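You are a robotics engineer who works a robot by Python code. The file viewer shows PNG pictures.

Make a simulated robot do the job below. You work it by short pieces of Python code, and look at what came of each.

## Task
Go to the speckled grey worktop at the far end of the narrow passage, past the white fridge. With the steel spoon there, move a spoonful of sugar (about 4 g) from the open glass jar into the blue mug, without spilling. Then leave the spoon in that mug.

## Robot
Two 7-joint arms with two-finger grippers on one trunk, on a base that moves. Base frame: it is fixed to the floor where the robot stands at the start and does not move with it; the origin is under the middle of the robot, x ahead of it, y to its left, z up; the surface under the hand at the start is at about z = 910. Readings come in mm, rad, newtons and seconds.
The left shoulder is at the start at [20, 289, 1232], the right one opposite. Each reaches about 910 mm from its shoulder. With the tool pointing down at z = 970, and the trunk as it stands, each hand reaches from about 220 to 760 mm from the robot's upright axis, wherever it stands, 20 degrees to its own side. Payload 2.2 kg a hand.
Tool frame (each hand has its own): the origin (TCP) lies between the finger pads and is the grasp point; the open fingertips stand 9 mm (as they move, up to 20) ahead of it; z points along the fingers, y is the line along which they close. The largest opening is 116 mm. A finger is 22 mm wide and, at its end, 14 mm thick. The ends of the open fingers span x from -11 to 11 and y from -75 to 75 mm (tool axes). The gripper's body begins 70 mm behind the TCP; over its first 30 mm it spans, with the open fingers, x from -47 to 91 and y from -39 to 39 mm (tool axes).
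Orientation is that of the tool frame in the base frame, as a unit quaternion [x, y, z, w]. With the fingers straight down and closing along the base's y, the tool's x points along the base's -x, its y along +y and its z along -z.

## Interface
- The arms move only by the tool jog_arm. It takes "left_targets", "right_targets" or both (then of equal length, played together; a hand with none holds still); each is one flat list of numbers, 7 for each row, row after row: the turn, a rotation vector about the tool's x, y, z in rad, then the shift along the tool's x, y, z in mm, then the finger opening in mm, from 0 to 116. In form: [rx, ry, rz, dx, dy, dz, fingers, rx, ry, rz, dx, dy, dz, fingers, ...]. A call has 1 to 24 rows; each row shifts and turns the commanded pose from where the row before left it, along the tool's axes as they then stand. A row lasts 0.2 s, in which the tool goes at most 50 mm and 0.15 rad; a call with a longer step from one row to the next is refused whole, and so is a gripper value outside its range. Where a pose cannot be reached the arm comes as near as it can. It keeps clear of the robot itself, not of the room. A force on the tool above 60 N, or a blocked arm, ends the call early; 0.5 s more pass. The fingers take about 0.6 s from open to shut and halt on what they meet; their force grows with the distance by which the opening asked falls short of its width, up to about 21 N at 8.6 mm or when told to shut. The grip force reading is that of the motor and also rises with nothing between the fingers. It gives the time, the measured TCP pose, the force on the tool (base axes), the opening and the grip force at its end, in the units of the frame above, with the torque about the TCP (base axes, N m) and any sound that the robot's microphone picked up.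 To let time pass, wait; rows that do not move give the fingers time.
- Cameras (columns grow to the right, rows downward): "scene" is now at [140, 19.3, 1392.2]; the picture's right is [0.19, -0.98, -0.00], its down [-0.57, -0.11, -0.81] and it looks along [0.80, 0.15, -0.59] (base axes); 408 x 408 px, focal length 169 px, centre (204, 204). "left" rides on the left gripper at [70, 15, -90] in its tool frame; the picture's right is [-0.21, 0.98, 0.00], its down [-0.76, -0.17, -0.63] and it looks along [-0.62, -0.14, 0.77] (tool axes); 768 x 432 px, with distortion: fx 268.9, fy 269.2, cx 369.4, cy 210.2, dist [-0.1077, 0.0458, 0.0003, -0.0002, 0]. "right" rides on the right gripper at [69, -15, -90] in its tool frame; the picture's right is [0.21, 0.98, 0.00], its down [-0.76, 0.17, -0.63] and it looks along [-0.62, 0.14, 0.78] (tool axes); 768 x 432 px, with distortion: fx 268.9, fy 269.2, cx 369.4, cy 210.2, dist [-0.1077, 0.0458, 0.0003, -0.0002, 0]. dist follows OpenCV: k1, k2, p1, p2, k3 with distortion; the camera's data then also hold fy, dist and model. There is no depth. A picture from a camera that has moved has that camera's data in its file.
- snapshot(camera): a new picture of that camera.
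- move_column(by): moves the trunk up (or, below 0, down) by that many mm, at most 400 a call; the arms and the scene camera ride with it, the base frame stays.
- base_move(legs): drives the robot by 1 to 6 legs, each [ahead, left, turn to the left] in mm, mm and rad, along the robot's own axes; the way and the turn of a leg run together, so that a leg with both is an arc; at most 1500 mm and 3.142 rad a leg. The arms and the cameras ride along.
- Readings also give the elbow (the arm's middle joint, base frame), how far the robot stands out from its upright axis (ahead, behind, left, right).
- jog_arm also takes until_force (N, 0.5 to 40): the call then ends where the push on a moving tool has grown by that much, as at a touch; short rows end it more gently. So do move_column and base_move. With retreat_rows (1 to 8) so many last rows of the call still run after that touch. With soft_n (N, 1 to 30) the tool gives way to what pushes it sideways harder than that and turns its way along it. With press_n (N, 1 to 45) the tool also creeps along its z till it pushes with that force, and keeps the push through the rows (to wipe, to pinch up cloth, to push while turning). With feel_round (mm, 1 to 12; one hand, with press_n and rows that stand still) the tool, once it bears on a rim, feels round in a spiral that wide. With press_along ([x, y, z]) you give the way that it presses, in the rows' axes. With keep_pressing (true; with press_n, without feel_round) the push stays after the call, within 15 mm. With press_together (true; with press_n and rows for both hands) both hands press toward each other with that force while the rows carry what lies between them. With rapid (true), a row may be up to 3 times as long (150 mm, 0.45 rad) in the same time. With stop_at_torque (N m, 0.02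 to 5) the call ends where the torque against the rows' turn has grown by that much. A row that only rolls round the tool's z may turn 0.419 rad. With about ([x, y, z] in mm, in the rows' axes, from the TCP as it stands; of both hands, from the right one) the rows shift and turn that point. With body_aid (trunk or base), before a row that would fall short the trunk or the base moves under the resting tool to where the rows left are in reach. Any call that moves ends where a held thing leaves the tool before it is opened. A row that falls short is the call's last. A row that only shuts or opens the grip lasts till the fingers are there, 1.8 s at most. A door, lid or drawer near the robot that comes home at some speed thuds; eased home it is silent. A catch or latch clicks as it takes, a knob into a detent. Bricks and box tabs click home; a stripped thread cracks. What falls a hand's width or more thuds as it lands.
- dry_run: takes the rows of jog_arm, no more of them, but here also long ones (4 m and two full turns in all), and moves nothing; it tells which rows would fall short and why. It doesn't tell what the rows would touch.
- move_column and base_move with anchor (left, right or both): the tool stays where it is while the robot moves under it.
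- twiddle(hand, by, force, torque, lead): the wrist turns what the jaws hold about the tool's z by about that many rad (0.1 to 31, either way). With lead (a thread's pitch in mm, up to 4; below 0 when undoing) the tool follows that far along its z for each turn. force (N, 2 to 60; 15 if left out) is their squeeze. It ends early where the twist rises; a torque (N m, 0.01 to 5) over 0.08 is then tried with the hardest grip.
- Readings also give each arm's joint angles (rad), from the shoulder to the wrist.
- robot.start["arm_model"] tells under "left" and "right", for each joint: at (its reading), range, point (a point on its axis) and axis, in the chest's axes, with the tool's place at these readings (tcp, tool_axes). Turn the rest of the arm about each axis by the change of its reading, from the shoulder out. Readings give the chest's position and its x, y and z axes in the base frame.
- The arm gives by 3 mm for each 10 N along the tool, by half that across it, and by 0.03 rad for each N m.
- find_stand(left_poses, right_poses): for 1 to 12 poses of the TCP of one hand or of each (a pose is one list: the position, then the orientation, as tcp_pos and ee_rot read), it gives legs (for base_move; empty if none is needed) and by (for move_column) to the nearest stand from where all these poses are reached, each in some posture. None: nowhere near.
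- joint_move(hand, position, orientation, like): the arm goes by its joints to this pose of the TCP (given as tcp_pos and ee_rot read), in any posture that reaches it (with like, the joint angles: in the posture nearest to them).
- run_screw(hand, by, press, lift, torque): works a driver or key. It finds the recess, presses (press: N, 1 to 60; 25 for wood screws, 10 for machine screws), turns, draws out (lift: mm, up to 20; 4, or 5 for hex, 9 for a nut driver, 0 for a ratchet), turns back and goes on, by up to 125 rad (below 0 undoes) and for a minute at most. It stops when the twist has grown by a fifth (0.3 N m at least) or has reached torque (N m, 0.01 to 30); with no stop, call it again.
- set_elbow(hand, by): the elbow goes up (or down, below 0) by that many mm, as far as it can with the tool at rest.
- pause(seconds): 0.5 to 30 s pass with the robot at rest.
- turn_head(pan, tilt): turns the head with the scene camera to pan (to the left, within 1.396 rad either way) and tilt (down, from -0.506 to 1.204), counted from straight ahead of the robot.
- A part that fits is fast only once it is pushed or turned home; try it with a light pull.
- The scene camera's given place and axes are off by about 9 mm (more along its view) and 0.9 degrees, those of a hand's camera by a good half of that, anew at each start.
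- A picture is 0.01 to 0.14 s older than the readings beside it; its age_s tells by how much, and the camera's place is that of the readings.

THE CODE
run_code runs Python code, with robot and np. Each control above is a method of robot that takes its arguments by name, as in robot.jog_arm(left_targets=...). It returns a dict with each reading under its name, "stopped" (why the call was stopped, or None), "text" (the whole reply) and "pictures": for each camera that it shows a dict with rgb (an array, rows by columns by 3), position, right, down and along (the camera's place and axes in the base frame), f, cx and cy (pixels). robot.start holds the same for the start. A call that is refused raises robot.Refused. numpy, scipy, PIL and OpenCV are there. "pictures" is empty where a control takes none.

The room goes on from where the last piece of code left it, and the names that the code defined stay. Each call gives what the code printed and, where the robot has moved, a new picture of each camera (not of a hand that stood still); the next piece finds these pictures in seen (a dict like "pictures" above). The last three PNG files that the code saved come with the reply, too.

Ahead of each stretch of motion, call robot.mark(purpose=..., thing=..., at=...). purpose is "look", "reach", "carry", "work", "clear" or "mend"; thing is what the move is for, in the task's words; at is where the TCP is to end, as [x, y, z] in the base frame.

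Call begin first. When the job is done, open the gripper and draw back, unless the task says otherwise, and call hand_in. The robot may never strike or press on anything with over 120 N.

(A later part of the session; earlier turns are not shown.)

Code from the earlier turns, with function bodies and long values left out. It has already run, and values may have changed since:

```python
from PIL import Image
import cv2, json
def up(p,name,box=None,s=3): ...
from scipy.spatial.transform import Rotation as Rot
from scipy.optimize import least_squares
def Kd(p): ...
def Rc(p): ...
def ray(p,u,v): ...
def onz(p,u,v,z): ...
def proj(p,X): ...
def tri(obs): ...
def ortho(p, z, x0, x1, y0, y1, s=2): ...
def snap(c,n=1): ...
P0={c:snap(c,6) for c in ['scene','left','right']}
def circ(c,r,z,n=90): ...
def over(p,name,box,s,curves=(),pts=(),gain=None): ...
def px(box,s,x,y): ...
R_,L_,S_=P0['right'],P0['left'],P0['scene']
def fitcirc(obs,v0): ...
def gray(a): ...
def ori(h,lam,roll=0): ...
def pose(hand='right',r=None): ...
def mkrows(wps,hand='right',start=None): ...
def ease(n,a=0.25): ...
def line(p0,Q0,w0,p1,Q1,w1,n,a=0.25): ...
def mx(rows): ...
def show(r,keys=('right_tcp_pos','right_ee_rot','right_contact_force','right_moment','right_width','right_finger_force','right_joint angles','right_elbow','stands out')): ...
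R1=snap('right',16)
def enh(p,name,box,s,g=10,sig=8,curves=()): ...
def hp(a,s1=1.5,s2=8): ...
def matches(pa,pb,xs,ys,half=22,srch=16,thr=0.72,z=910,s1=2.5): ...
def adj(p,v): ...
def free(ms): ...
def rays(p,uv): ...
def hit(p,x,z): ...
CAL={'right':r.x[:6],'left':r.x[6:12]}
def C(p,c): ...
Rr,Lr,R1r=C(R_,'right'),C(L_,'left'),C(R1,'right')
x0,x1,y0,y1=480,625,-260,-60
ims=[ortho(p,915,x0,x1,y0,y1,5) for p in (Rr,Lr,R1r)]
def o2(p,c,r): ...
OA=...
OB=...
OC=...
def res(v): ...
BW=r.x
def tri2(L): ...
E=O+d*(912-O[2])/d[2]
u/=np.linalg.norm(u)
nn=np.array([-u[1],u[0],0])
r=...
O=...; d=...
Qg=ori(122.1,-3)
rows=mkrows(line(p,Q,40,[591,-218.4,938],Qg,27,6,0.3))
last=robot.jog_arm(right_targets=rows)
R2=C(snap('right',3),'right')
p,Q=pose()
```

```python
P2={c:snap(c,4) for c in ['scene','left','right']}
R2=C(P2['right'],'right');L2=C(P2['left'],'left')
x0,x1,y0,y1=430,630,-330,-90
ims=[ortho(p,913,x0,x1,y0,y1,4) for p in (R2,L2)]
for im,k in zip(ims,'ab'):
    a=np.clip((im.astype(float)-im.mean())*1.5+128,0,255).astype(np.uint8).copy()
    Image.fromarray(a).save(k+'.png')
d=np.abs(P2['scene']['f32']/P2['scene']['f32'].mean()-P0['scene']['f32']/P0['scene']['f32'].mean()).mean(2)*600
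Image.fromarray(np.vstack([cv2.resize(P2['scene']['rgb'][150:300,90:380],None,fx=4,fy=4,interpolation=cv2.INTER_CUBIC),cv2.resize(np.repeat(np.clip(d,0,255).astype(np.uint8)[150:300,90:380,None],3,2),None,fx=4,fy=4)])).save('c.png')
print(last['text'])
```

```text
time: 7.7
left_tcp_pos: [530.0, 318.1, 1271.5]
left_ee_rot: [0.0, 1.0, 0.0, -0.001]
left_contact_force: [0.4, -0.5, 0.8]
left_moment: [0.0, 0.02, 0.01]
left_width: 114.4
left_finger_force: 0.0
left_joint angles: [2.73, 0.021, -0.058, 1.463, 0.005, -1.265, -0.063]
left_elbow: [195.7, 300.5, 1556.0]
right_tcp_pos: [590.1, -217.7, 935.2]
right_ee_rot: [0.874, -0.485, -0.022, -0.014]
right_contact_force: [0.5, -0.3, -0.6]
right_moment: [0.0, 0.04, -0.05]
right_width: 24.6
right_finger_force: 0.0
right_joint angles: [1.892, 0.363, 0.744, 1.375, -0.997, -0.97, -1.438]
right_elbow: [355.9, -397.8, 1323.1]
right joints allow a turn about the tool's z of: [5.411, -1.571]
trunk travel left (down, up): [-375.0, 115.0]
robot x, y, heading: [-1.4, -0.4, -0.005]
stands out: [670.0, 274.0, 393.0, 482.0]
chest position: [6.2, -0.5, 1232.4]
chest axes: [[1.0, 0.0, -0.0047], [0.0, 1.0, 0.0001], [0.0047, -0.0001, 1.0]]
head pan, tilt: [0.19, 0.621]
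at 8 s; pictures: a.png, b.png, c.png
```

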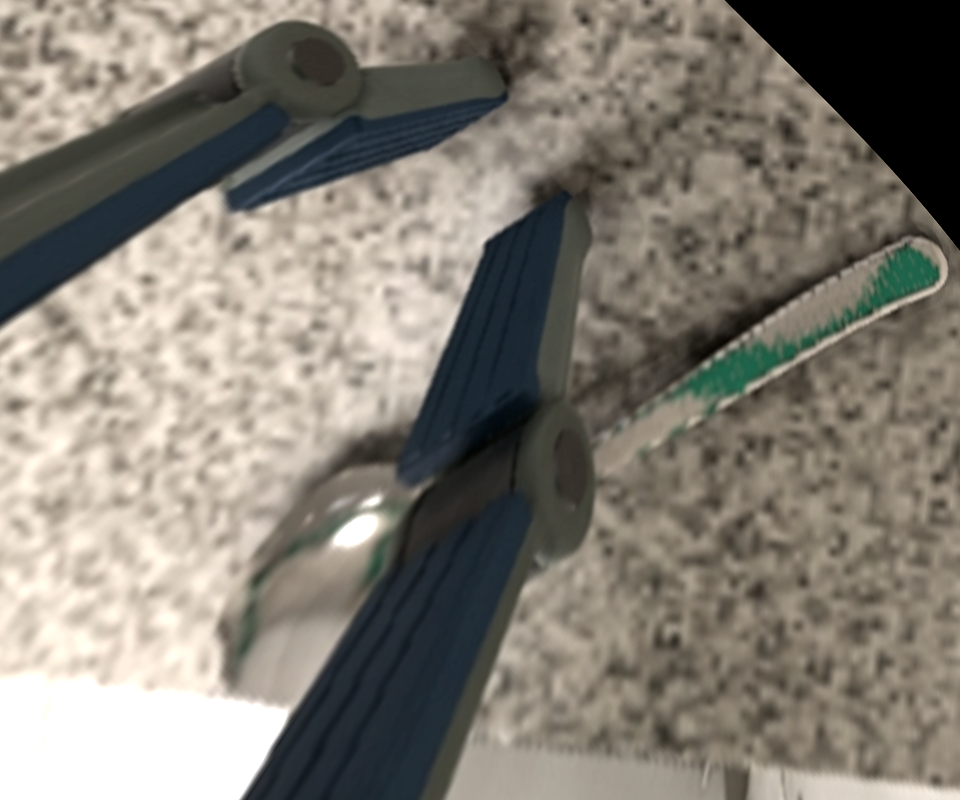

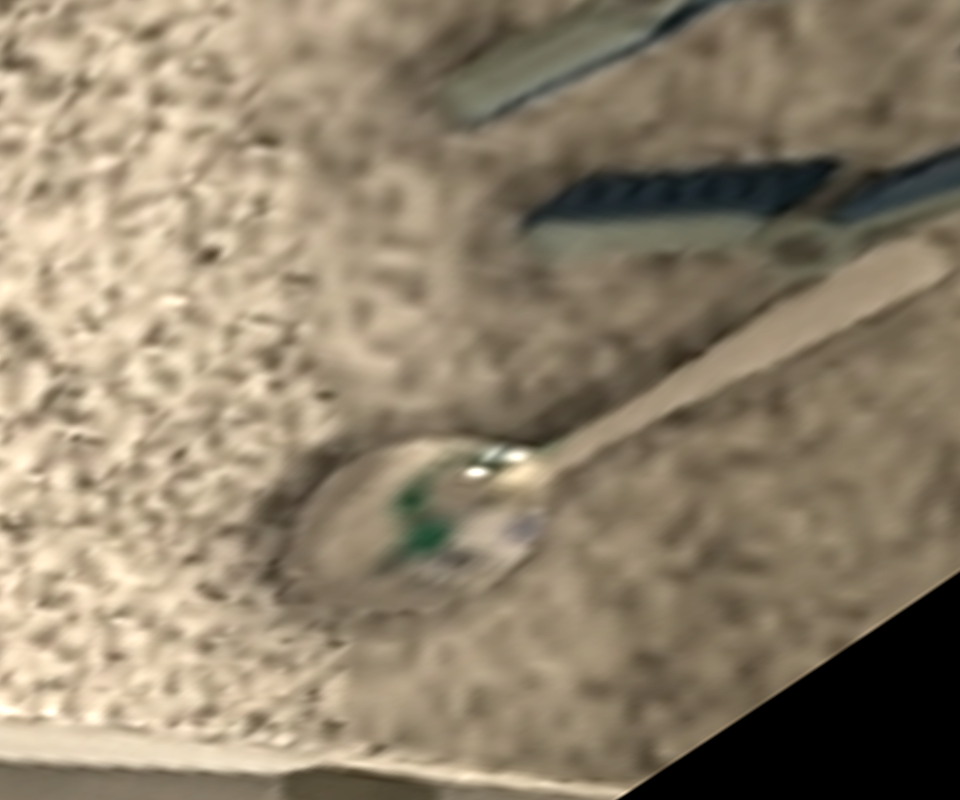

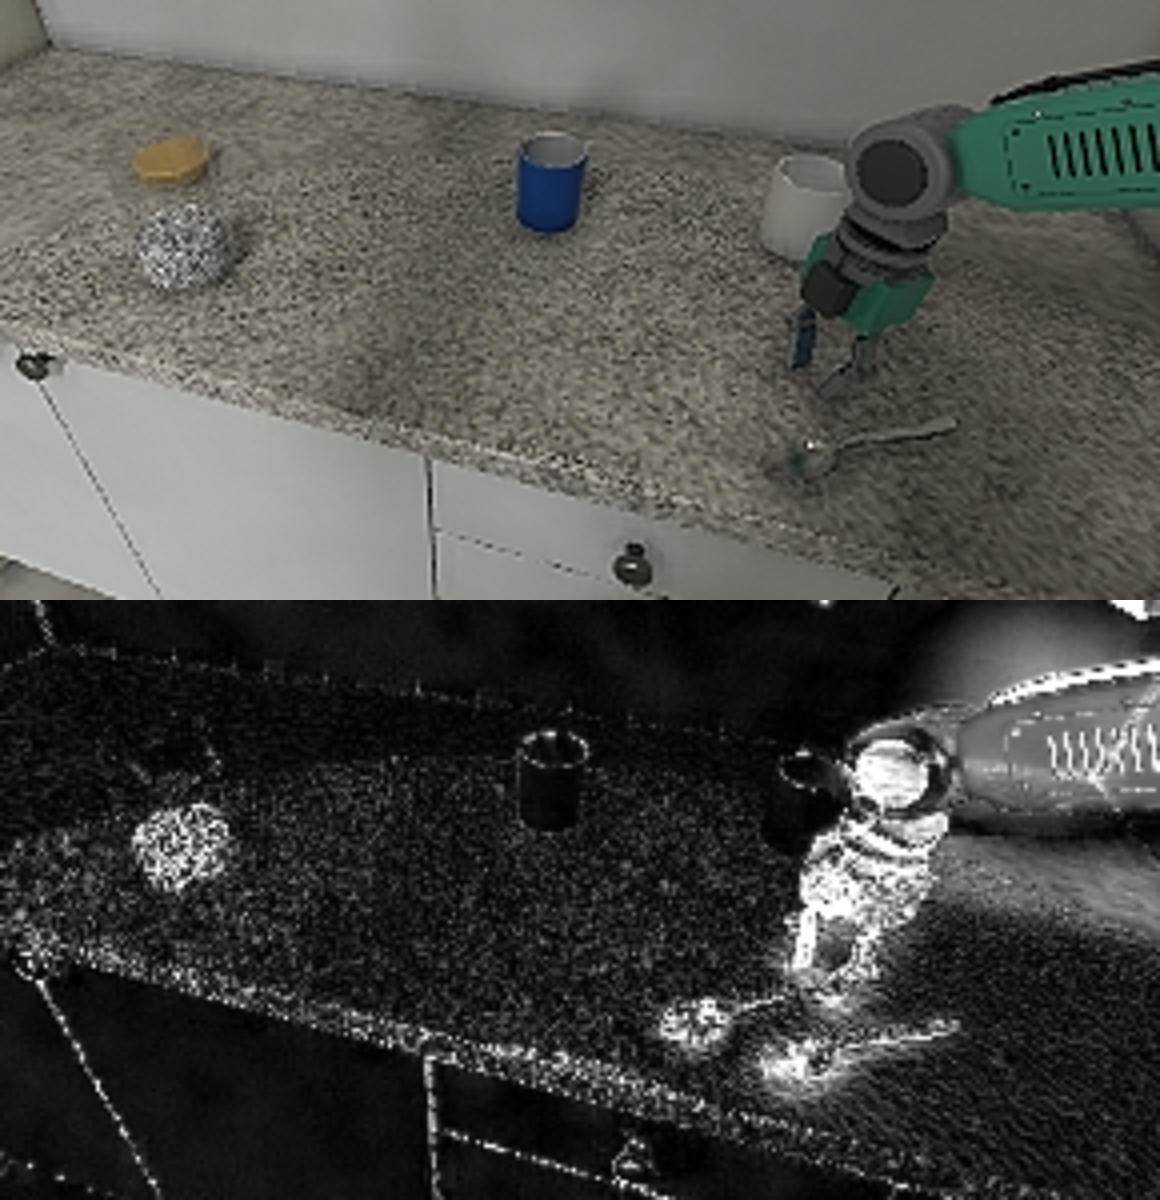

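```python
def o3(p,c,r,z):
    X=np.array([630-r/4,-90-c/4,913.]); d=X-p['position']; return p['position']+d*(z-p['position'][2])/d[2]
E=o3(R2,943,252,911.5); print('end',E,o3(L2,950,255,911.5))
for c,r,z in [(915,266,912),(800,328,915.3),(720,382,917.5),(620,448,921)]: print(o3(R2,c,r,z))
for c,r,z in [(915,265,912),(800,325,915.3),(700,382,918),(620,425,921),(545,468,923),(412,527,922)]: print('L',o3(L2,c,r,z))
Bc=o3(L2,412,527,922); u=(Bc-E)[:2]; print(np.degrees(np.arctan2(u[1],u[0])),np.linalg.norm(u)+30)
u=(o3(R2,620,448,921)-o3(R2,915,266,912))[:2];print(np.degrees(np.arctan2(u[1],u[0])))
p,Q=pose()
for uv in [(355,153),(414,164)]:
    O,d=ray(R2,*uv);O=Q.inv().apply(O-p);d=Q.inv().apply(d); print(uv,O+d*(11-O[0])/d[0])
# right wall from the floor / worktop lines
print([onz(R1r,*uv,0) for uv in [(581,160),(595,235)]], onz(Rr,135,240,909),onz(Rr,72,0,909))
print([onz(R1r,*uv,0) for uv in [(337,266),(400,305)]])
```

```text
end [ 565.93 -326.6   911.5 ] [ 566.6 -329.7  911.5]
[ 562.76 -319.25  912.  ]
[ 550.05 -289.47  915.3 ]
[ 539.08 -269.81  917.5 ]
[ 527.4  -246.56  921.  ]
L [ 563.98 -320.2   912.  ]
L [ 548.31 -286.82  915.3 ]
L [ 533.69 -258.36  918.  ]
L [ 522.65 -234.74  921.  ]
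L [ 511.86 -213.84  923.  ]
L [ 497.52 -182.49  922.  ]
115.39441657621575 189.52411222102512
115.94046168351039
(355, 153) [ 11.   -13.48  16.24]
(414, 164) [11.   12.77 16.85]
[array([-643.39, -468.92,    0.  ]), array([-1402.56,  -366.89,     0.  ])] [1033.47 -683.2   909.  ] [ 515.82 -588.23  909.  ]
[array([-447.71, 1215.4 ,    0.  ]), array([-1336.96,  1322.19,     0.  ])]
at 8 s; pictures: none, as the robot has not moved
```

```python
from scipy.interpolate import CubicSpline, PchipInterpolator
from scipy.spatial.transform import Slerp
robot.mark(purpose='mend',thing='steel spoon',at=[555.2,-304.3,929])
p,Q=pose(); Qg=ori(115.7,-3); T=np.array([555.2,-304.3,940])
def bez(P,s):
    P=[np.array(x,float) for x in P]
    while len(P)>1: P=[a*(1-s)+b*s for a,b in zip(P[:-1],P[1:])]
    return P[0]
sl=Slerp([0,1],Rot.concatenate([Q,Qg]))
wp=[(bez([p,p+[0,0,32],T+[0,0,28],T],s),sl(min(s,1)),30) for s in ease(9,0.3)]
rows=mkrows(wp);print(mx(rows))
last=robot.jog_arm(right_targets=rows); show(last)
R3=C(snap('right',3),'right')
p,Q=pose()
over(R3,'a.png',(270,60,500,330),4,[np.array([p+Q.apply([x,0,27]) for x in (40,-170)])],gain=1.4)
```

```text
(9, np.float64(0.016), np.float64(20.2))
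stopped None t 10.2
  right_tcp_pos [555.5, -306.6, 940.4]
  right_ee_rot [0.848, -0.529, -0.022, -0.016]
  right_contact_force [-0.8, 0.2, -0.3]
  right_moment [-0.02, -0.01, -0.01]
  right_width 28.4
  right_finger_force 0.1
  right_joint angles [1.998, 0.56, 0.641, 1.56, -1.051, -0.916, -1.389]
  right_elbow [317.7, -466.0, 1341.9]
  stands out [628.0, 274.0, 393.0, 551.0]
at 10 s; pictures: scene, right, a.png
```

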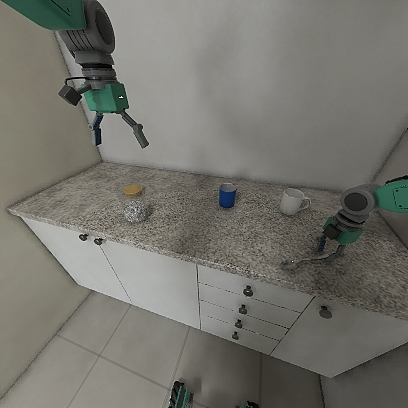

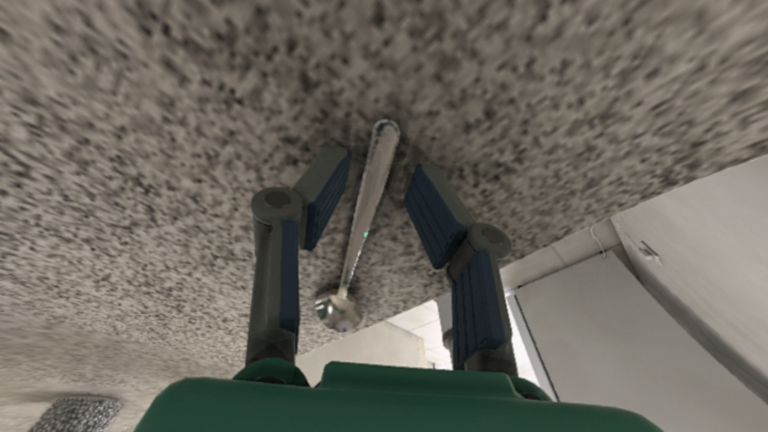

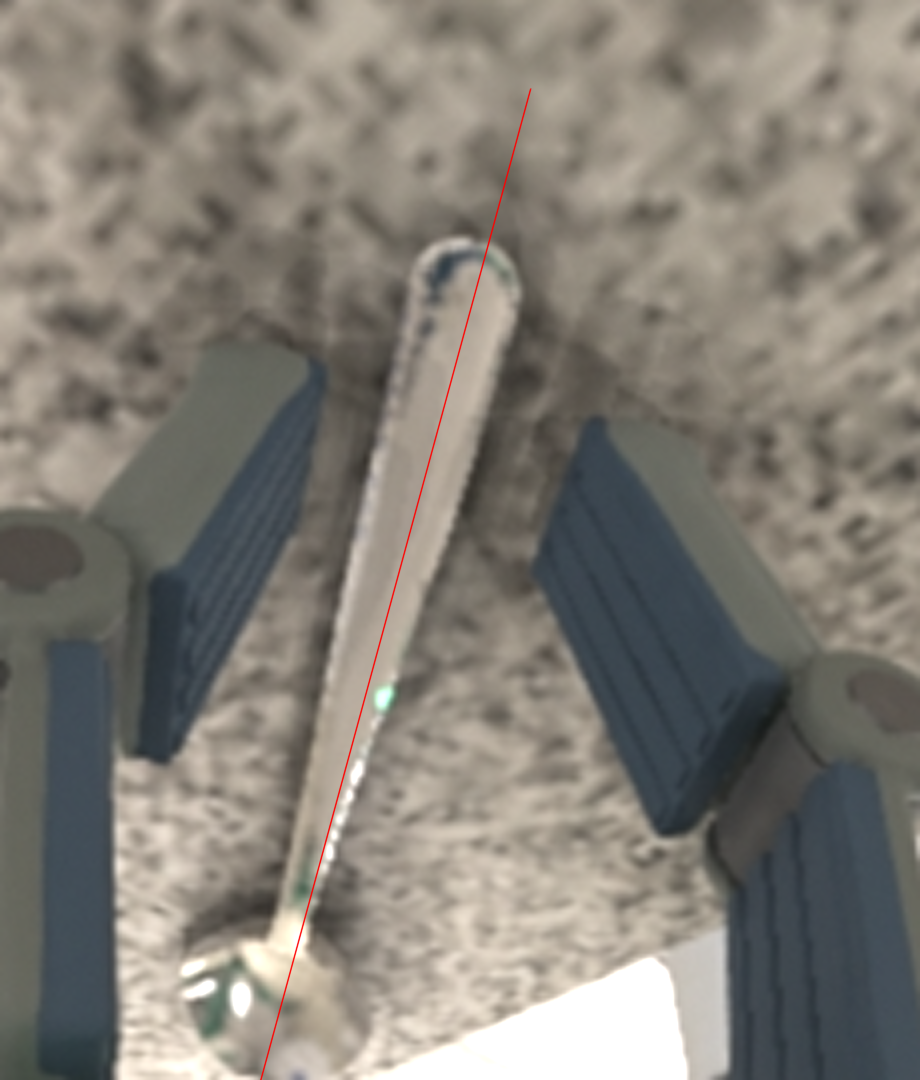

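```python
b=(270,60,500,330);p,Q=pose()
for (x,y,z) in [(472,238,911.5),(467,285,912),(424,470,914),(368,650,917),(292,920,923)]:
    X=onz(R3,*px(b,4,x,y),z); print(X,Q.inv().apply(X-p))
for (x,y) in [(326,370),(588,420)]:
    O,d=ray(R3,*px(b,4,x,y));O=Q.inv().apply(O-p);d=Q.inv().apply(d); print(O+d*(11-O[0])/d[0])
robot.mark(purpose='reach',thing='steel spoon',at=[555.8,-304.5,928])
T=p+Q.apply([-2,-1,0]);T[2]=p[2]
wp=[(T+[0,0,-z],Q,26) for z in (4,7,9,11,12.5,14,15.5,17)]
last=robot.jog_arm(right_targets=mkrows(wp),until_force=3); show(last)
```

```text
[ 566.79 -325.49  911.5 ] [23.47 -1.72 27.67]
[ 563.79 -321.12  912.  ] [18.2  -0.95 27.46]
[ 552.58 -299.75  914.  ] [-5.99 -0.28 26.77]
[ 540.78 -272.93  917.  ] [-35.39  -1.5   25.36]
[ 514.55 -216.7   923.  ] [-97.66  -2.68  22.74]
[ 11.   -14.94  14.79]
[11.   13.74 15.14]
stopped stopped in row 6 (right hand): the force on the tool changed by as much as was asked; the commanded pose now lies on the row's line, as far along as the tool got t 11.9
  right_tcp_pos [555.9, -302.8, 931.5]
  right_ee_rot [0.848, -0.529, -0.022, -0.015]
  right_contact_force [0.0, -0.2, -0.1]
  right_moment [-0.01, 0.01, 0.0]
  right_width 24.1
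  right_finger_force 0.1
  right_joint angles [1.977, 0.55, 0.637, 1.548, -1.051, -0.902, -1.391]
  right_elbow [322.5, -462.8, 1334.9]
  stands out [629.0, 274.0, 393.0, 547.0]
at 12 s; pictures: scene, right
```

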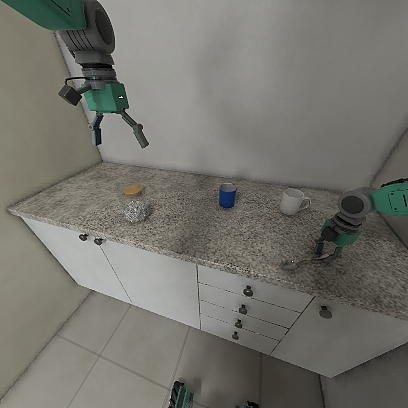

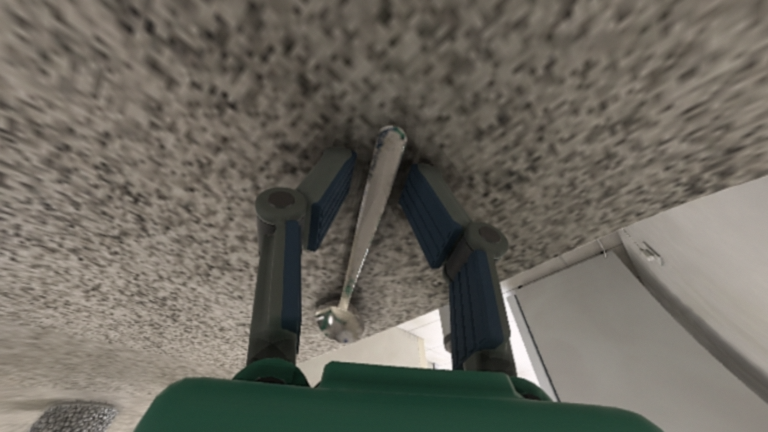

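```python
R4=C(snap('right',4),'right');b=(310,110,460,240)
over(R4,'a.png',b,8,gain=1.8)
print(last['text'])
```

```text
time: 11.9
left_tcp_pos: [529.8, 318.8, 1272.1]
left_ee_rot: [0.0, 1.0, 0.0, -0.001]
left_contact_force: [0.3, -0.1, -0.6]
left_moment: [0.02, -0.03, -0.01]
left_width: 114.4
left_finger_force: 0.0
left_joint angles: [2.73, 0.021, -0.058, 1.461, 0.005, -1.265, -0.063]
left_elbow: [195.7, 300.5, 1556.0]
right_tcp_pos: [555.9, -302.8, 931.5]
right_ee_rot: [0.848, -0.529, -0.022, -0.015]
right_contact_force: [0.0, -0.2, -0.1]
right_moment: [-0.01, 0.01, 0.0]
right_width: 24.1
right_finger_force: 0.1
right_joint angles: [1.977, 0.55, 0.637, 1.548, -1.051, -0.902, -1.391]
right_elbow: [322.5, -462.8, 1334.9]
right joints allow a turn about the tool's z of: [5.585, -1.571]
trunk travel left (down, up): [-375.0, 115.0]
robot x, y, heading: [-1.4, -0.4, -0.005]
stands out: [629.0, 274.0, 393.0, 547.0]
chest position: [5.8, -1.3, 1232.0]
chest axes: [[1.0, 0.0, -0.0044], [0.0, 1.0, 0.0007], [0.0044, -0.0007, 1.0]]
head pan, tilt: [0.19, 0.621]
stopped in row 6 (right hand): the force on the tool changed by as much as was asked; the commanded pose now lies on the row's line, as far along as the tool got
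at 12 s; pictures: a.png
```

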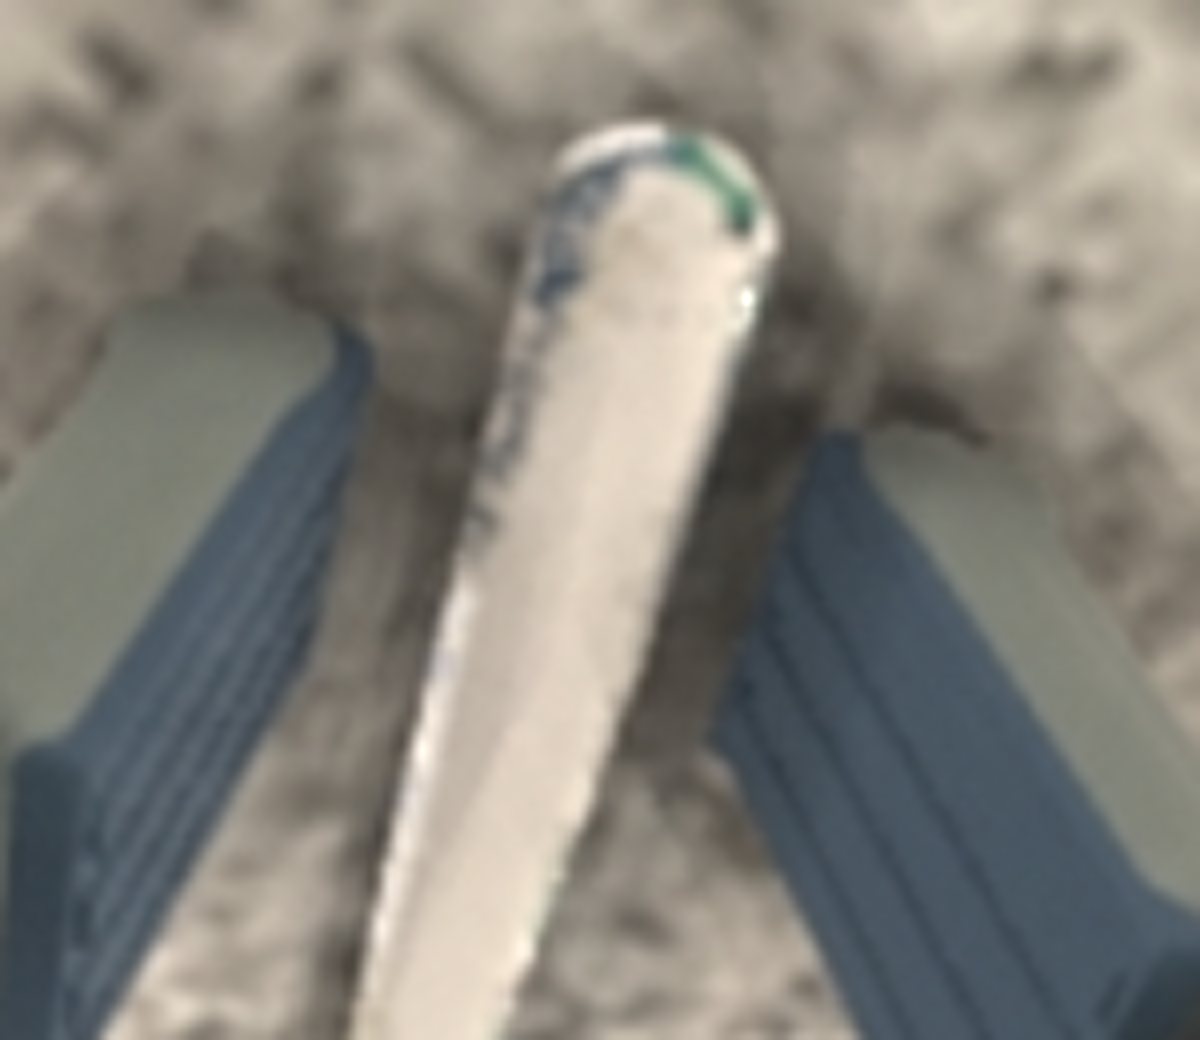

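```python
robot.mark(purpose='reach',thing='steel spoon',at=[556,-303,930])
rows=[0,0,0,0,0,0,26]*2+[0,0,0,0,0,0,0]*3
last=robot.jog_arm(right_targets=rows,press_n=2); show(last); print(last['text'][-300:])
R5=C(snap('right',4),'right');b=(280,100,490,370)
over(R5,'a.png',b,4,gain=1.5)
```

```text
stopped None t 13.2
  right_tcp_pos [556.9, -302.1, 932.0]
  right_ee_rot [0.848, -0.529, -0.023, -0.015]
  right_contact_force [-0.9, 0.3, 3.1]
  right_moment [0.03, 0.02, 0.01]
  right_width 0.1
  right_finger_force 17.1
  right_joint angles [1.977, 0.552, 0.639, 1.548, -1.047, -0.904, -1.395]
  right_elbow [322.5, -462.8, 1334.9]
  stands out [629.0, 274.0, 393.0, 547.0]
ool's z of: [5.585, -1.571]
trunk travel left (down, up): [-375.0, 115.0]
robot x, y, heading: [-1.5, -0.4, -0.005]
stands out: [629.0, 274.0, 393.0, 547.0]
chest position: [5.5, -0.9, 1232.0]
chest axes: [[1.0, 0.0, -0.0042], [0.0, 1.0, 0.0004], [0.0042, -0.0004, 1.0]]
head pan, tilt: [0.19, 0.621]
at 13 s; pictures: scene, right, a.png
```

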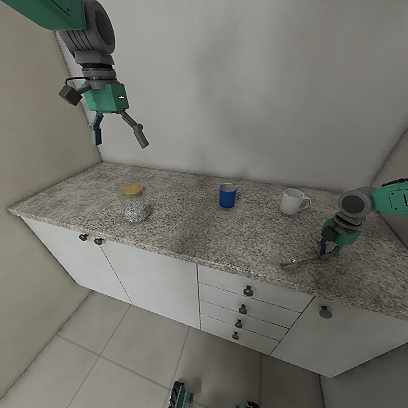

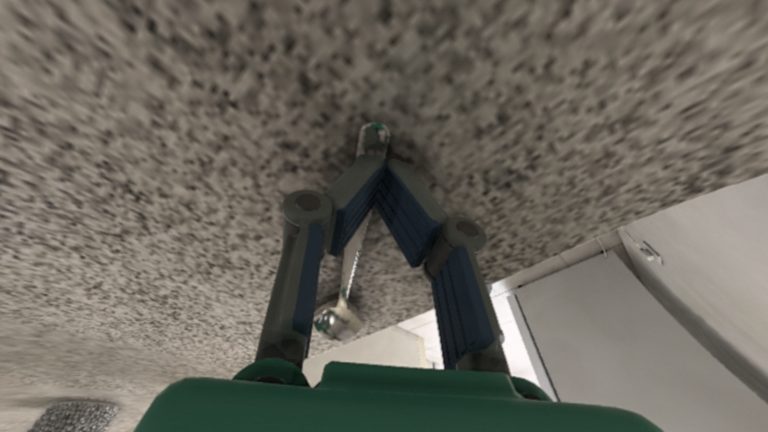

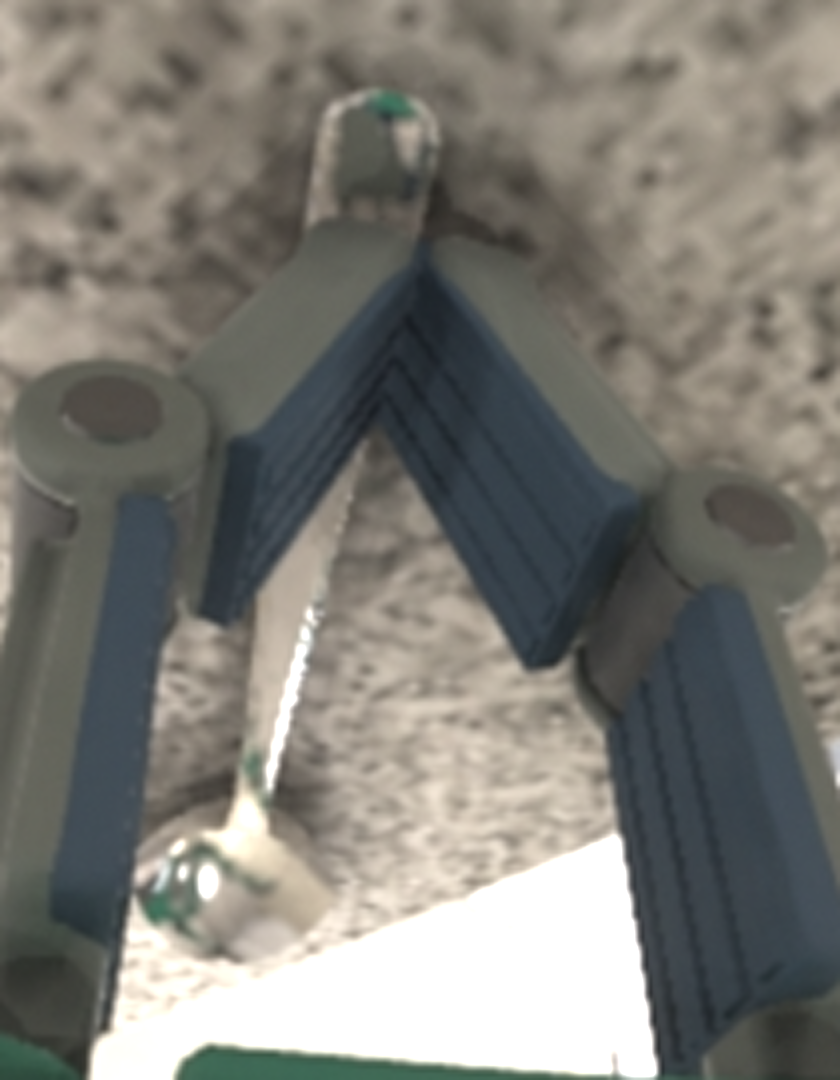

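```python
p,Q=pose(); print(Q.as_matrix())
for (x,y,z) in [(378,88,911.5),(375,150,912),(290,600,917),(252,820,923)]:
    X=onz(R5,*px(b,4,x,y),z); print(X,Q.inv().apply(X-p))
O,d=ray(R5,*px(b,4,424,248));O=Q.inv().apply(O-p);d=Q.inv().apply(d); print(O+d*(11-O[0])/d[0])
O,d=ray(R5,*px(b,4,377,412));O=Q.inv().apply(O-p);d=Q.inv().apply(d); print(O+d*(-11-O[0])/d[0])
robot.mark(purpose='mend',thing='steel spoon',at=[560,-300,928])
Qg=ori(117.5,-3)
T=p+Q.apply([0,-3.5,0]);T[2]=p[2]
wp=[(p+[0,0,3],Q,0),(p+[0,0,4],Q,30),((p+T)/2+[0,0,4],Qg,30),(T+[0,0,3],Qg,30),(T+[0,0,2],Qg,30)]
last=robot.jog_arm(right_targets=mkrows(wp)); show(last)
R6=C(snap('right',4),'right');p,Q=pose()
over(R6,'a.png',b,4,[np.array([p+Q.apply([x,0,22]) for x in (40,-170)])],gain=1.5)
```

```text
[[ 0.44 -0.9  -0.02]
 [-0.9  -0.44  0.05]
 [-0.05 -0.   -1.  ]]
[ 573.72 -320.93  911.5 ] [25.39 -6.8  19.14]
[ 569.84 -315.65  912.  ] [18.93 -5.64 19.  ]
[ 537.58 -256.8   917.  ] [-48.28  -2.55  17.68]
[ 512.09 -210.98  923.  ] [-100.9     0.19   14.56]
[11.    1.41 15.03]
[-11.     1.38  14.67]
stopped None t 14.4
  right_tcp_pos [559.9, -302.1, 932.7]
  right_ee_rot [0.853, -0.522, -0.023, -0.012]
  right_contact_force [-0.5, -0.1, 0.2]
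  right_moment [-0.02, 0.0, 0.0]
  right_width 28.4
  right_finger_force 0.1
  right_joint angles [1.974, 0.539, 0.642, 1.534, -1.044, -0.915, -1.41]
  right_elbow [327.2, -457.9, 1336.9]
  stands out [633.0, 274.0, 393.0, 544.0]
at 14 s; pictures: scene, right, a.png
```

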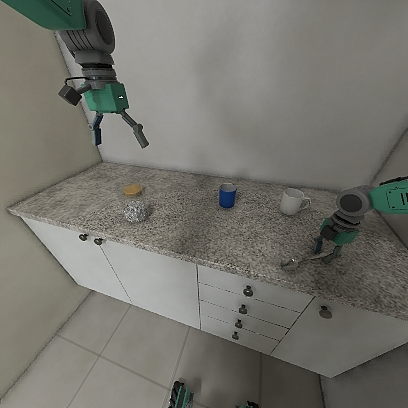

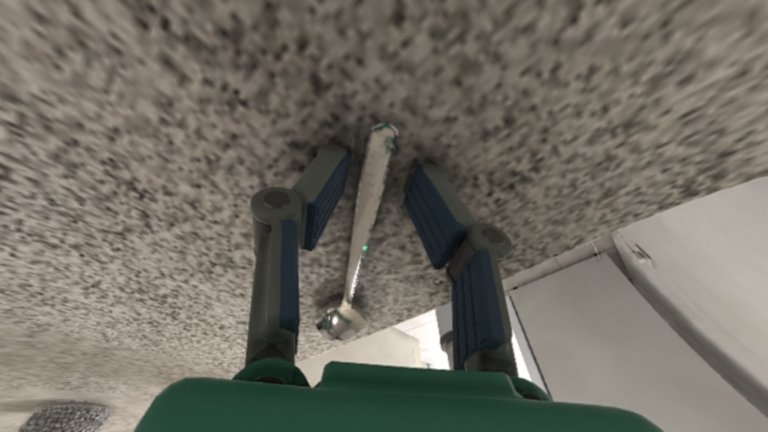

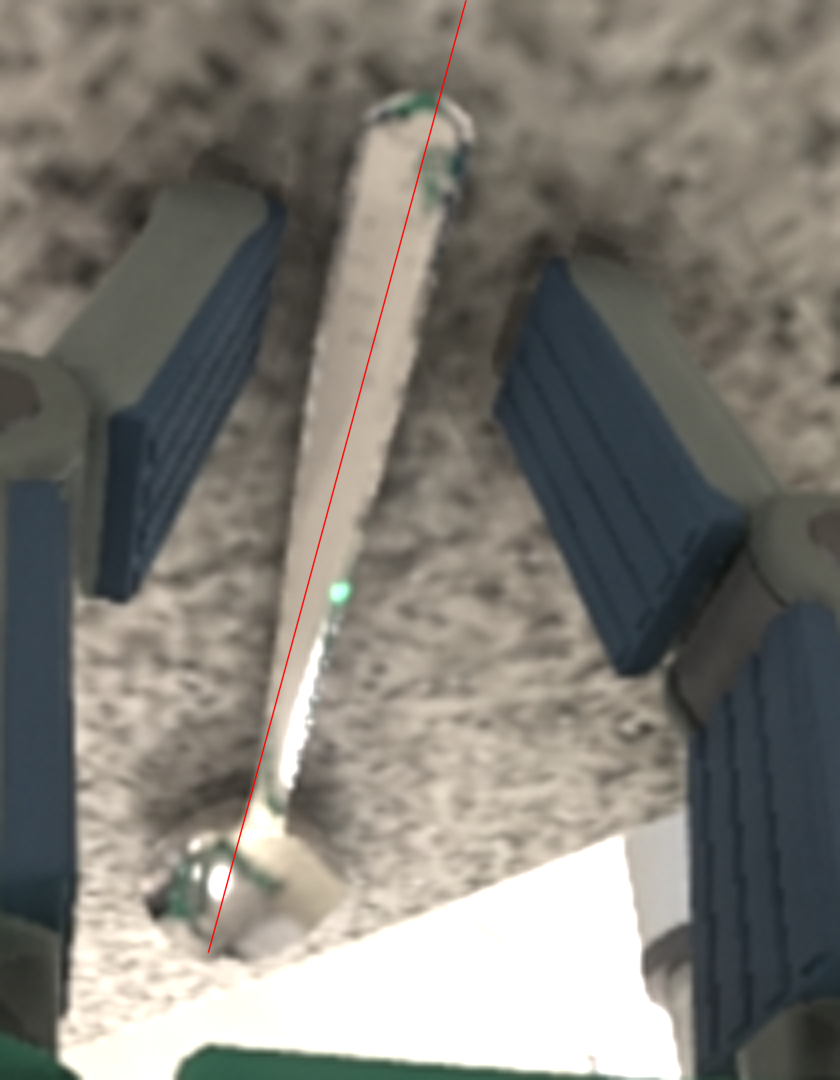

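```python
Xs=[]
for (x,y,z) in [(424,92,911.5),(412,150,912),(368,330,914),(313,590,917),(265,820,923)]:
    X=onz(R6,*px(b,4,x,y),z); Xs.append(X); print(X,Q.inv().apply(X-p))
u=(Xs[4]-Xs[1])[:2];u/=np.linalg.norm(u);h=np.degrees(np.arctan2(u[1],u[0]));print(h)
Qg=ori(h,-3)
G=Xs[0][:2]+26*u; T=np.r_[G,p[2]]-Qg.apply([0,1.2,15]);print(T)
robot.mark(purpose='mend',thing='steel spoon',at=[float(T[0]),float(T[1]),924.5])
wp=[([T[0],T[1],z],Qg,30) for z in (931,929,927.5,926,925,924,923,922,921)]
last=robot.jog_arm(right_targets=mkrows(wp),until_force=6); show(last)
```

```text
[ 572.29 -322.18  911.5 ] [24.58 -1.97 19.95]
[ 569.16 -316.72  912.  ] [18.28 -1.66 19.78]
[ 558.8  -297.02  914.  ] [-4.05 -1.4  18.93]
[ 537.45 -259.18  917.  ] [-47.56   0.4   18.19]
[ 510.57 -211.16  923.  ] [-102.79    2.49   15.05]
119.03034636144065
[ 561.1  -299.55  947.68]
stopped stopped in row 5 (right hand): the force on the tool changed by as much as was asked; the commanded pose now lies on the row's line, as far along as the tool got t 15.9
  right_tcp_pos [560.9, -298.4, 930.3]
  right_ee_rot [0.863, -0.505, -0.021, -0.013]
  right_contact_force [-0.7, -2.0, 1.6]
  right_moment [-0.09, 0.07, 0.05]
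  right_width 28.9
  right_finger_force 0.2
  right_joint angles [1.967, 0.534, 0.648, 1.529, -1.049, -0.909, -1.443]
  right_elbow [325.4, -458.2, 1334.2]
  stands out [637.0, 274.0, 393.0, 542.0]
at 16 s; pictures: scene
```

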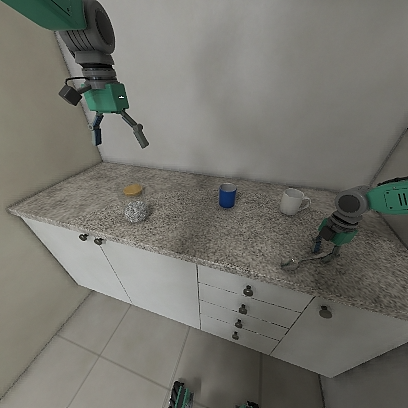

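```python
R7=C(snap('right',4),'right');p7,Q7=pose()
def toolplane(pic,x,y0,y1,z0,z1,s=12):
    # camera pose in the tool frame is constant: use R7's
    ys=np.arange(y0,y1,1/s);zs=np.arange(z0,z1,1/s);Z,Y=np.meshgrid(zs,ys,indexing='ij')
    X=p7+Q7.apply(np.stack([np.full(Y.size,x),Y.ravel(),Z.ravel()],1))
    uv=proj(R7,X).reshape(Y.shape+(2,)).astype(np.float32)
    a=cv2.remap(pic['rgb'],uv[...,0],uv[...,1],cv2.INTER_CUBIC); a=np.clip(a*1.7,0,255).astype(np.uint8)
    for z in range(z0,z1,5): cv2.line(a,(0,(z-z0)*s),(25,(z-z0)*s),(255,0,0)); cv2.putText(a,str(z),(28,(z-z0)*s+4),0,.45,(255,0,0))
    for y in range(y0,y1,5): cv2.line(a,((y-y0)*s,0),((y-y0)*s,15),(255,0,0)); cv2.putText(a,str(y),((y-y0)*s-10,28),0,.45,(255,0,0))
    return a
Image.fromarray(toolplane(R7,11,-45,45,-35,30)).save('a.png')
Image.fromarray(toolplane(R5,11,-45,45,-35,30)).save('b.png')
Image.fromarray(toolplane(R_,11,-85,85,-35,30,7)).save('c.png')
```

```text
at 16 s; pictures: a.png, b.png, c.png
```

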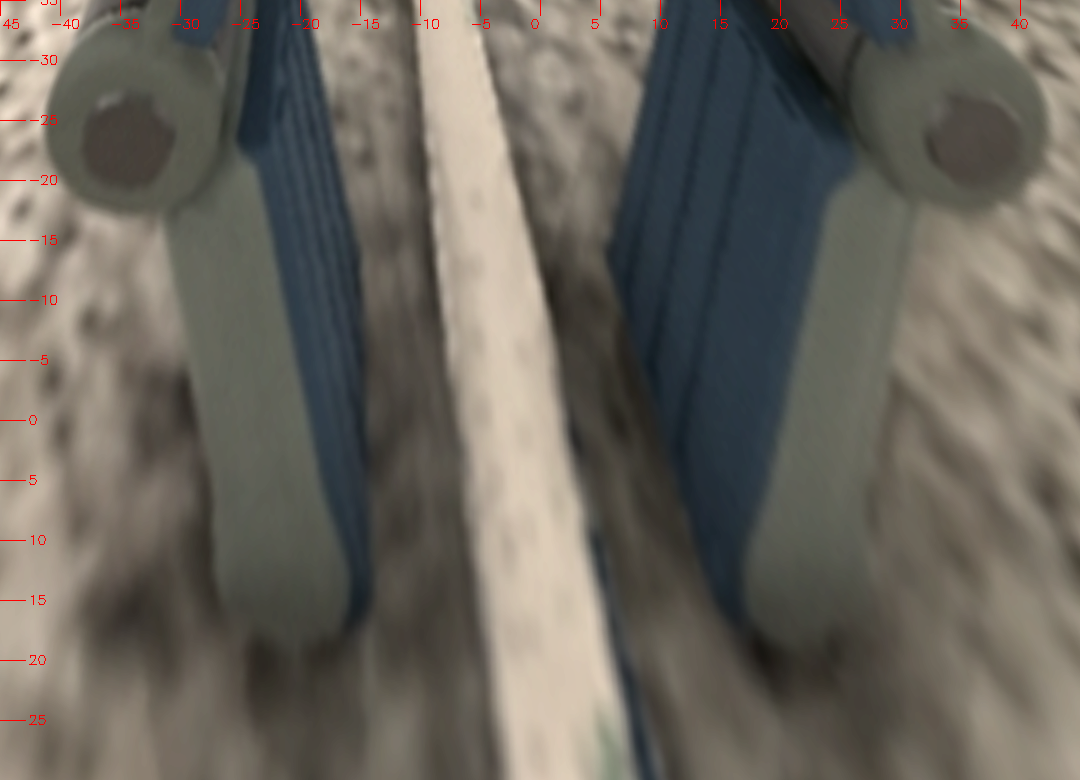

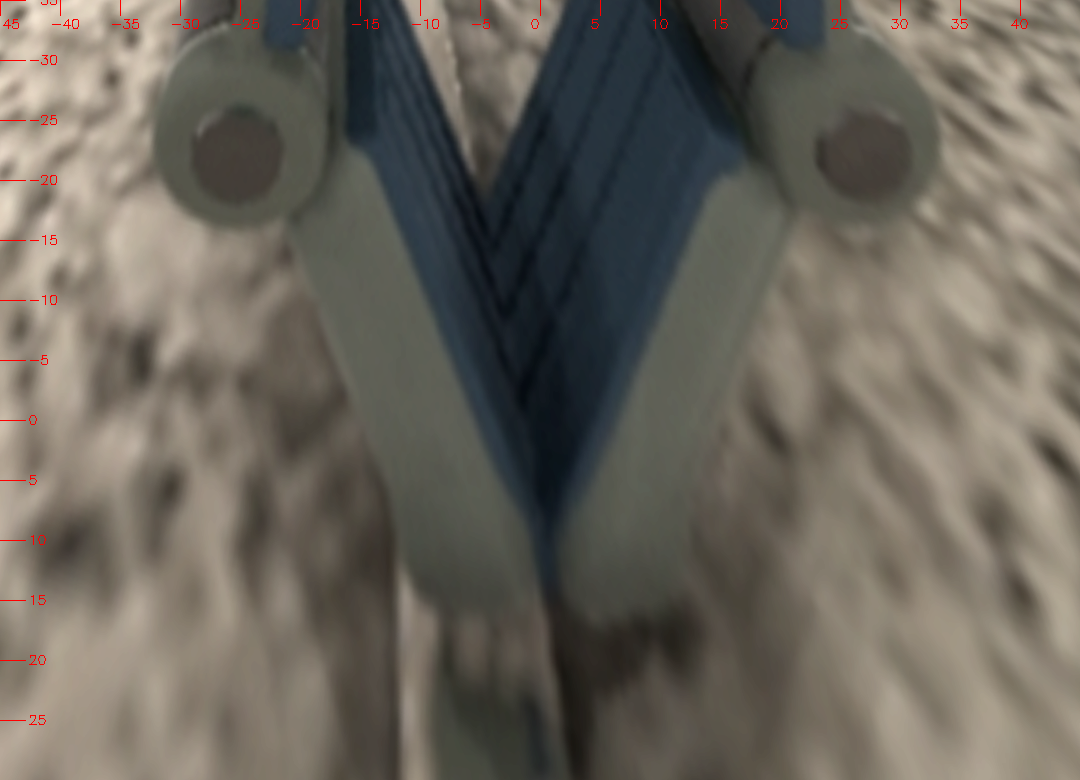

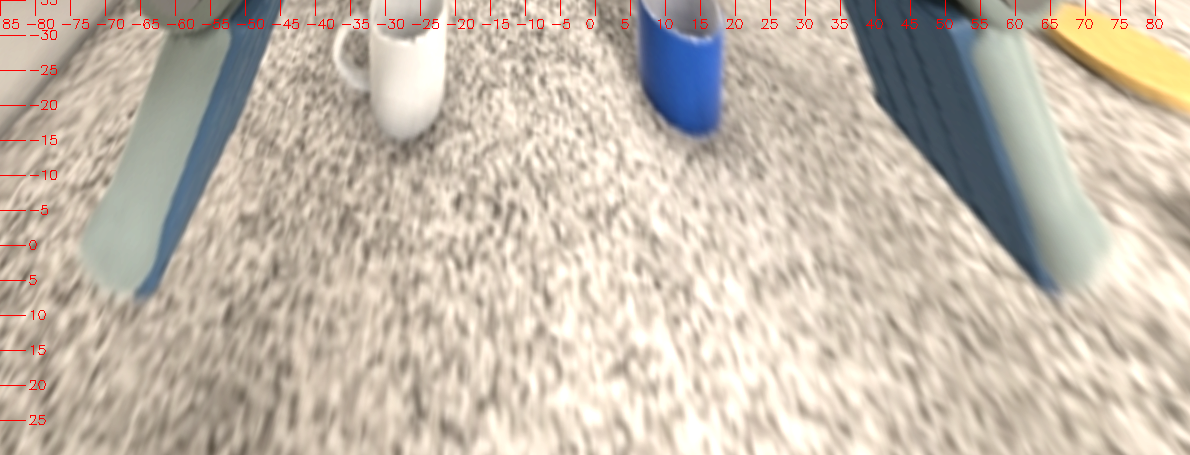

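```python
p,Q=pose(); uh=np.array([u[0],u[1],0])
robot.mark(purpose='mend',thing='steel spoon',at=[float(x) for x in p+13*uh+[0,0,-1]])
wp=[(p+[0,0,2.5],Q,30),(p+6*uh+[0,0,3],Q,23),(p+12*uh+[0,0,2.5],Q,23),(p+13*uh+[0,0,0.5],Q,23)]
last=robot.jog_arm(right_targets=mkrows(wp)); show(last)
last=robot.jog_arm(right_targets=[0,0,0,0,0,0,23]*4+[0,0,0,0,0,0,0]*3,press_n=5); show(last)
R8=C(snap('right',4),'right')
over(R8,'a.png',b,4,gain=1.5)
Image.fromarray(toolplane(R8,11,-45,45,-35,30)).save('b.png')
```

```text
stopped None t 17.2
  right_tcp_pos [554.0, -286.9, 931.5]
  right_ee_rot [0.863, -0.505, -0.022, -0.013]
  right_contact_force [-0.2, 0.1, -0.3]
  right_moment [0.02, -0.02, -0.03]
  right_width 21.6
  right_finger_force 0.1
  right_joint angles [1.977, 0.52, 0.641, 1.56, -1.051, -0.895, -1.41]
  right_elbow [331.1, -454.2, 1338.3]
  stands out [630.0, 274.0, 393.0, 538.0]
stopped None t 19.1
  right_tcp_pos [554.2, -287.3, 931.3]
  right_ee_rot [0.862, -0.506, -0.021, -0.011]
  right_contact_force [-1.5, -1.4, 7.1]
  right_moment [-0.03, 0.01, 0.03]
  right_width 10.5
  right_finger_force 20.6
  right_joint angles [1.976, 0.515, 0.639, 1.557, -1.052, -0.894, -1.407]
  right_elbow [330.0, -451.3, 1336.1]
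  stands out [630.0, 274.0, 393.0, 535.0]
at 19 s; pictures: scene, right, a.png, b.png
```

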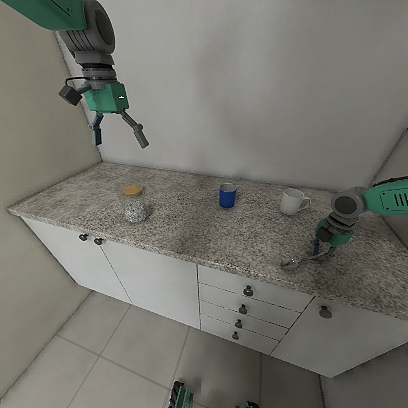

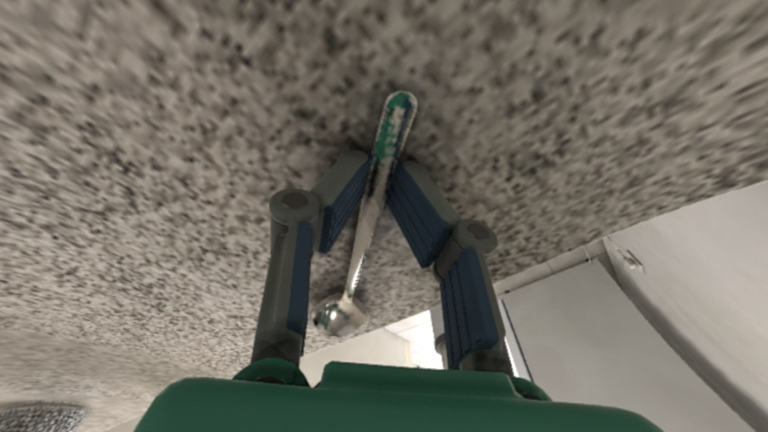

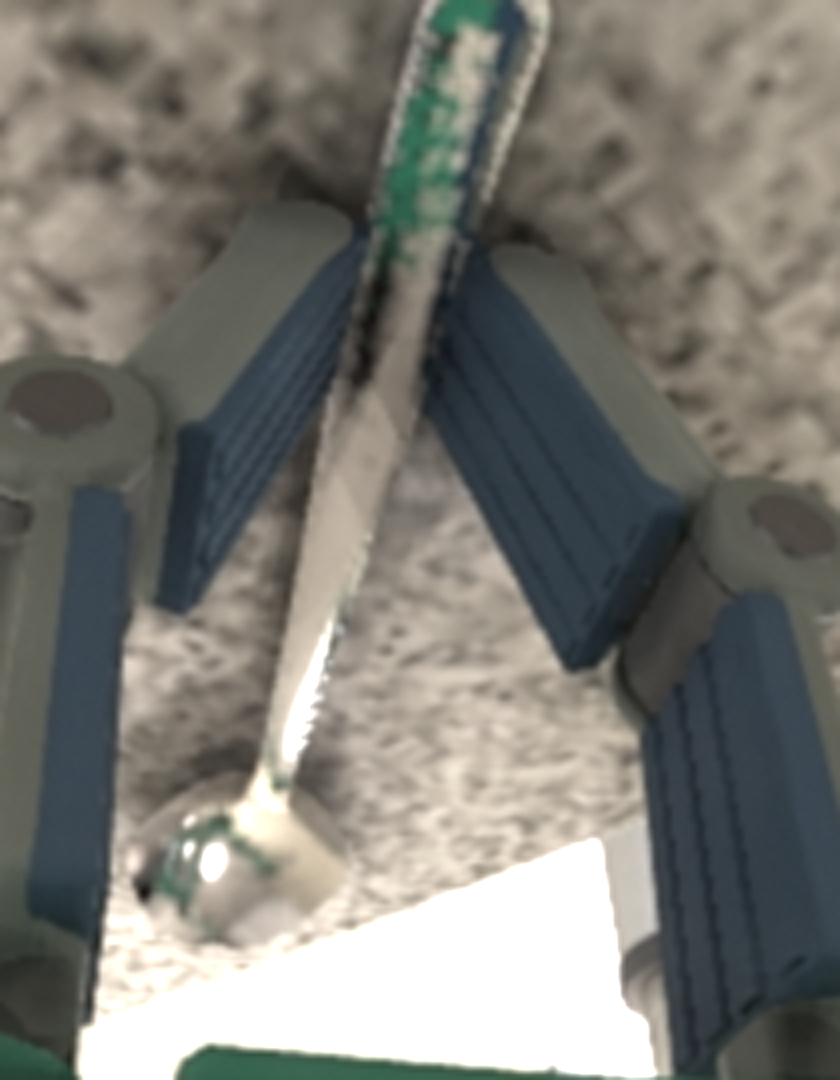

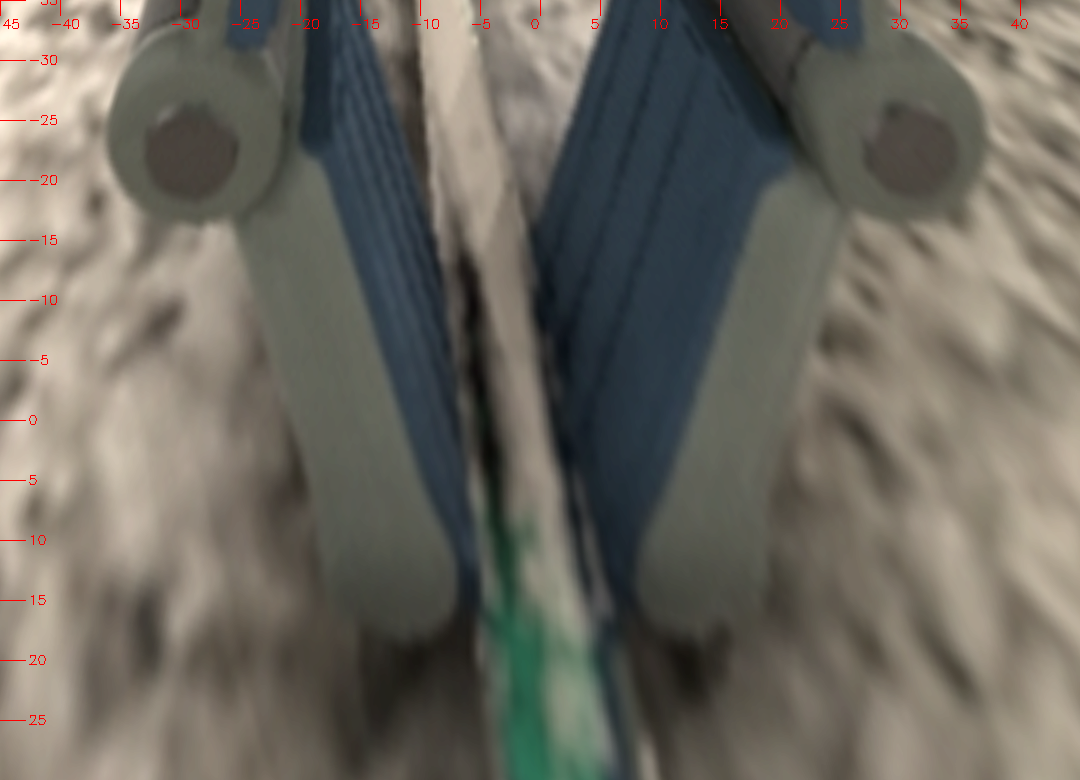

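```python
p,Q=pose(); pg,Qgr=p.copy(),Q
robot.mark(purpose='carry',thing='steel spoon',at=[float(x) for x in p+[0,0,40]])
last=robot.jog_arm(right_targets=mkrows(line(p,Q,0,p+[0,0,40],Q,0,6,0.4))); show(last)
R9=C(snap('right',4),'right')
b=(280,70,490,370)
Image.fromarray(np.hstack([over(R8,None,b,3,gain=1.3),over(R9,None,b,3,gain=1.3)])).save('a.png')
```

```text
stopped stopped in row 5 (right hand): the held thing left the tool; the commanded pose is now the measured one t 20.5
  right_tcp_pos [554.1, -288.1, 954.3]
  right_ee_rot [0.863, -0.505, -0.022, -0.011]
  right_contact_force [0.7, -0.2, -0.2]
  right_moment [-0.02, 0.03, 0.0]
  right_width 0.1
  right_finger_force 15.5
  right_joint angles [2.025, 0.525, 0.637, 1.576, -1.028, -0.925, -1.417]
  right_elbow [321.7, -456.5, 1351.3]
  stands out [630.0, 274.0, 393.0, 539.0]
at 21 s; pictures: scene, right, a.png
```

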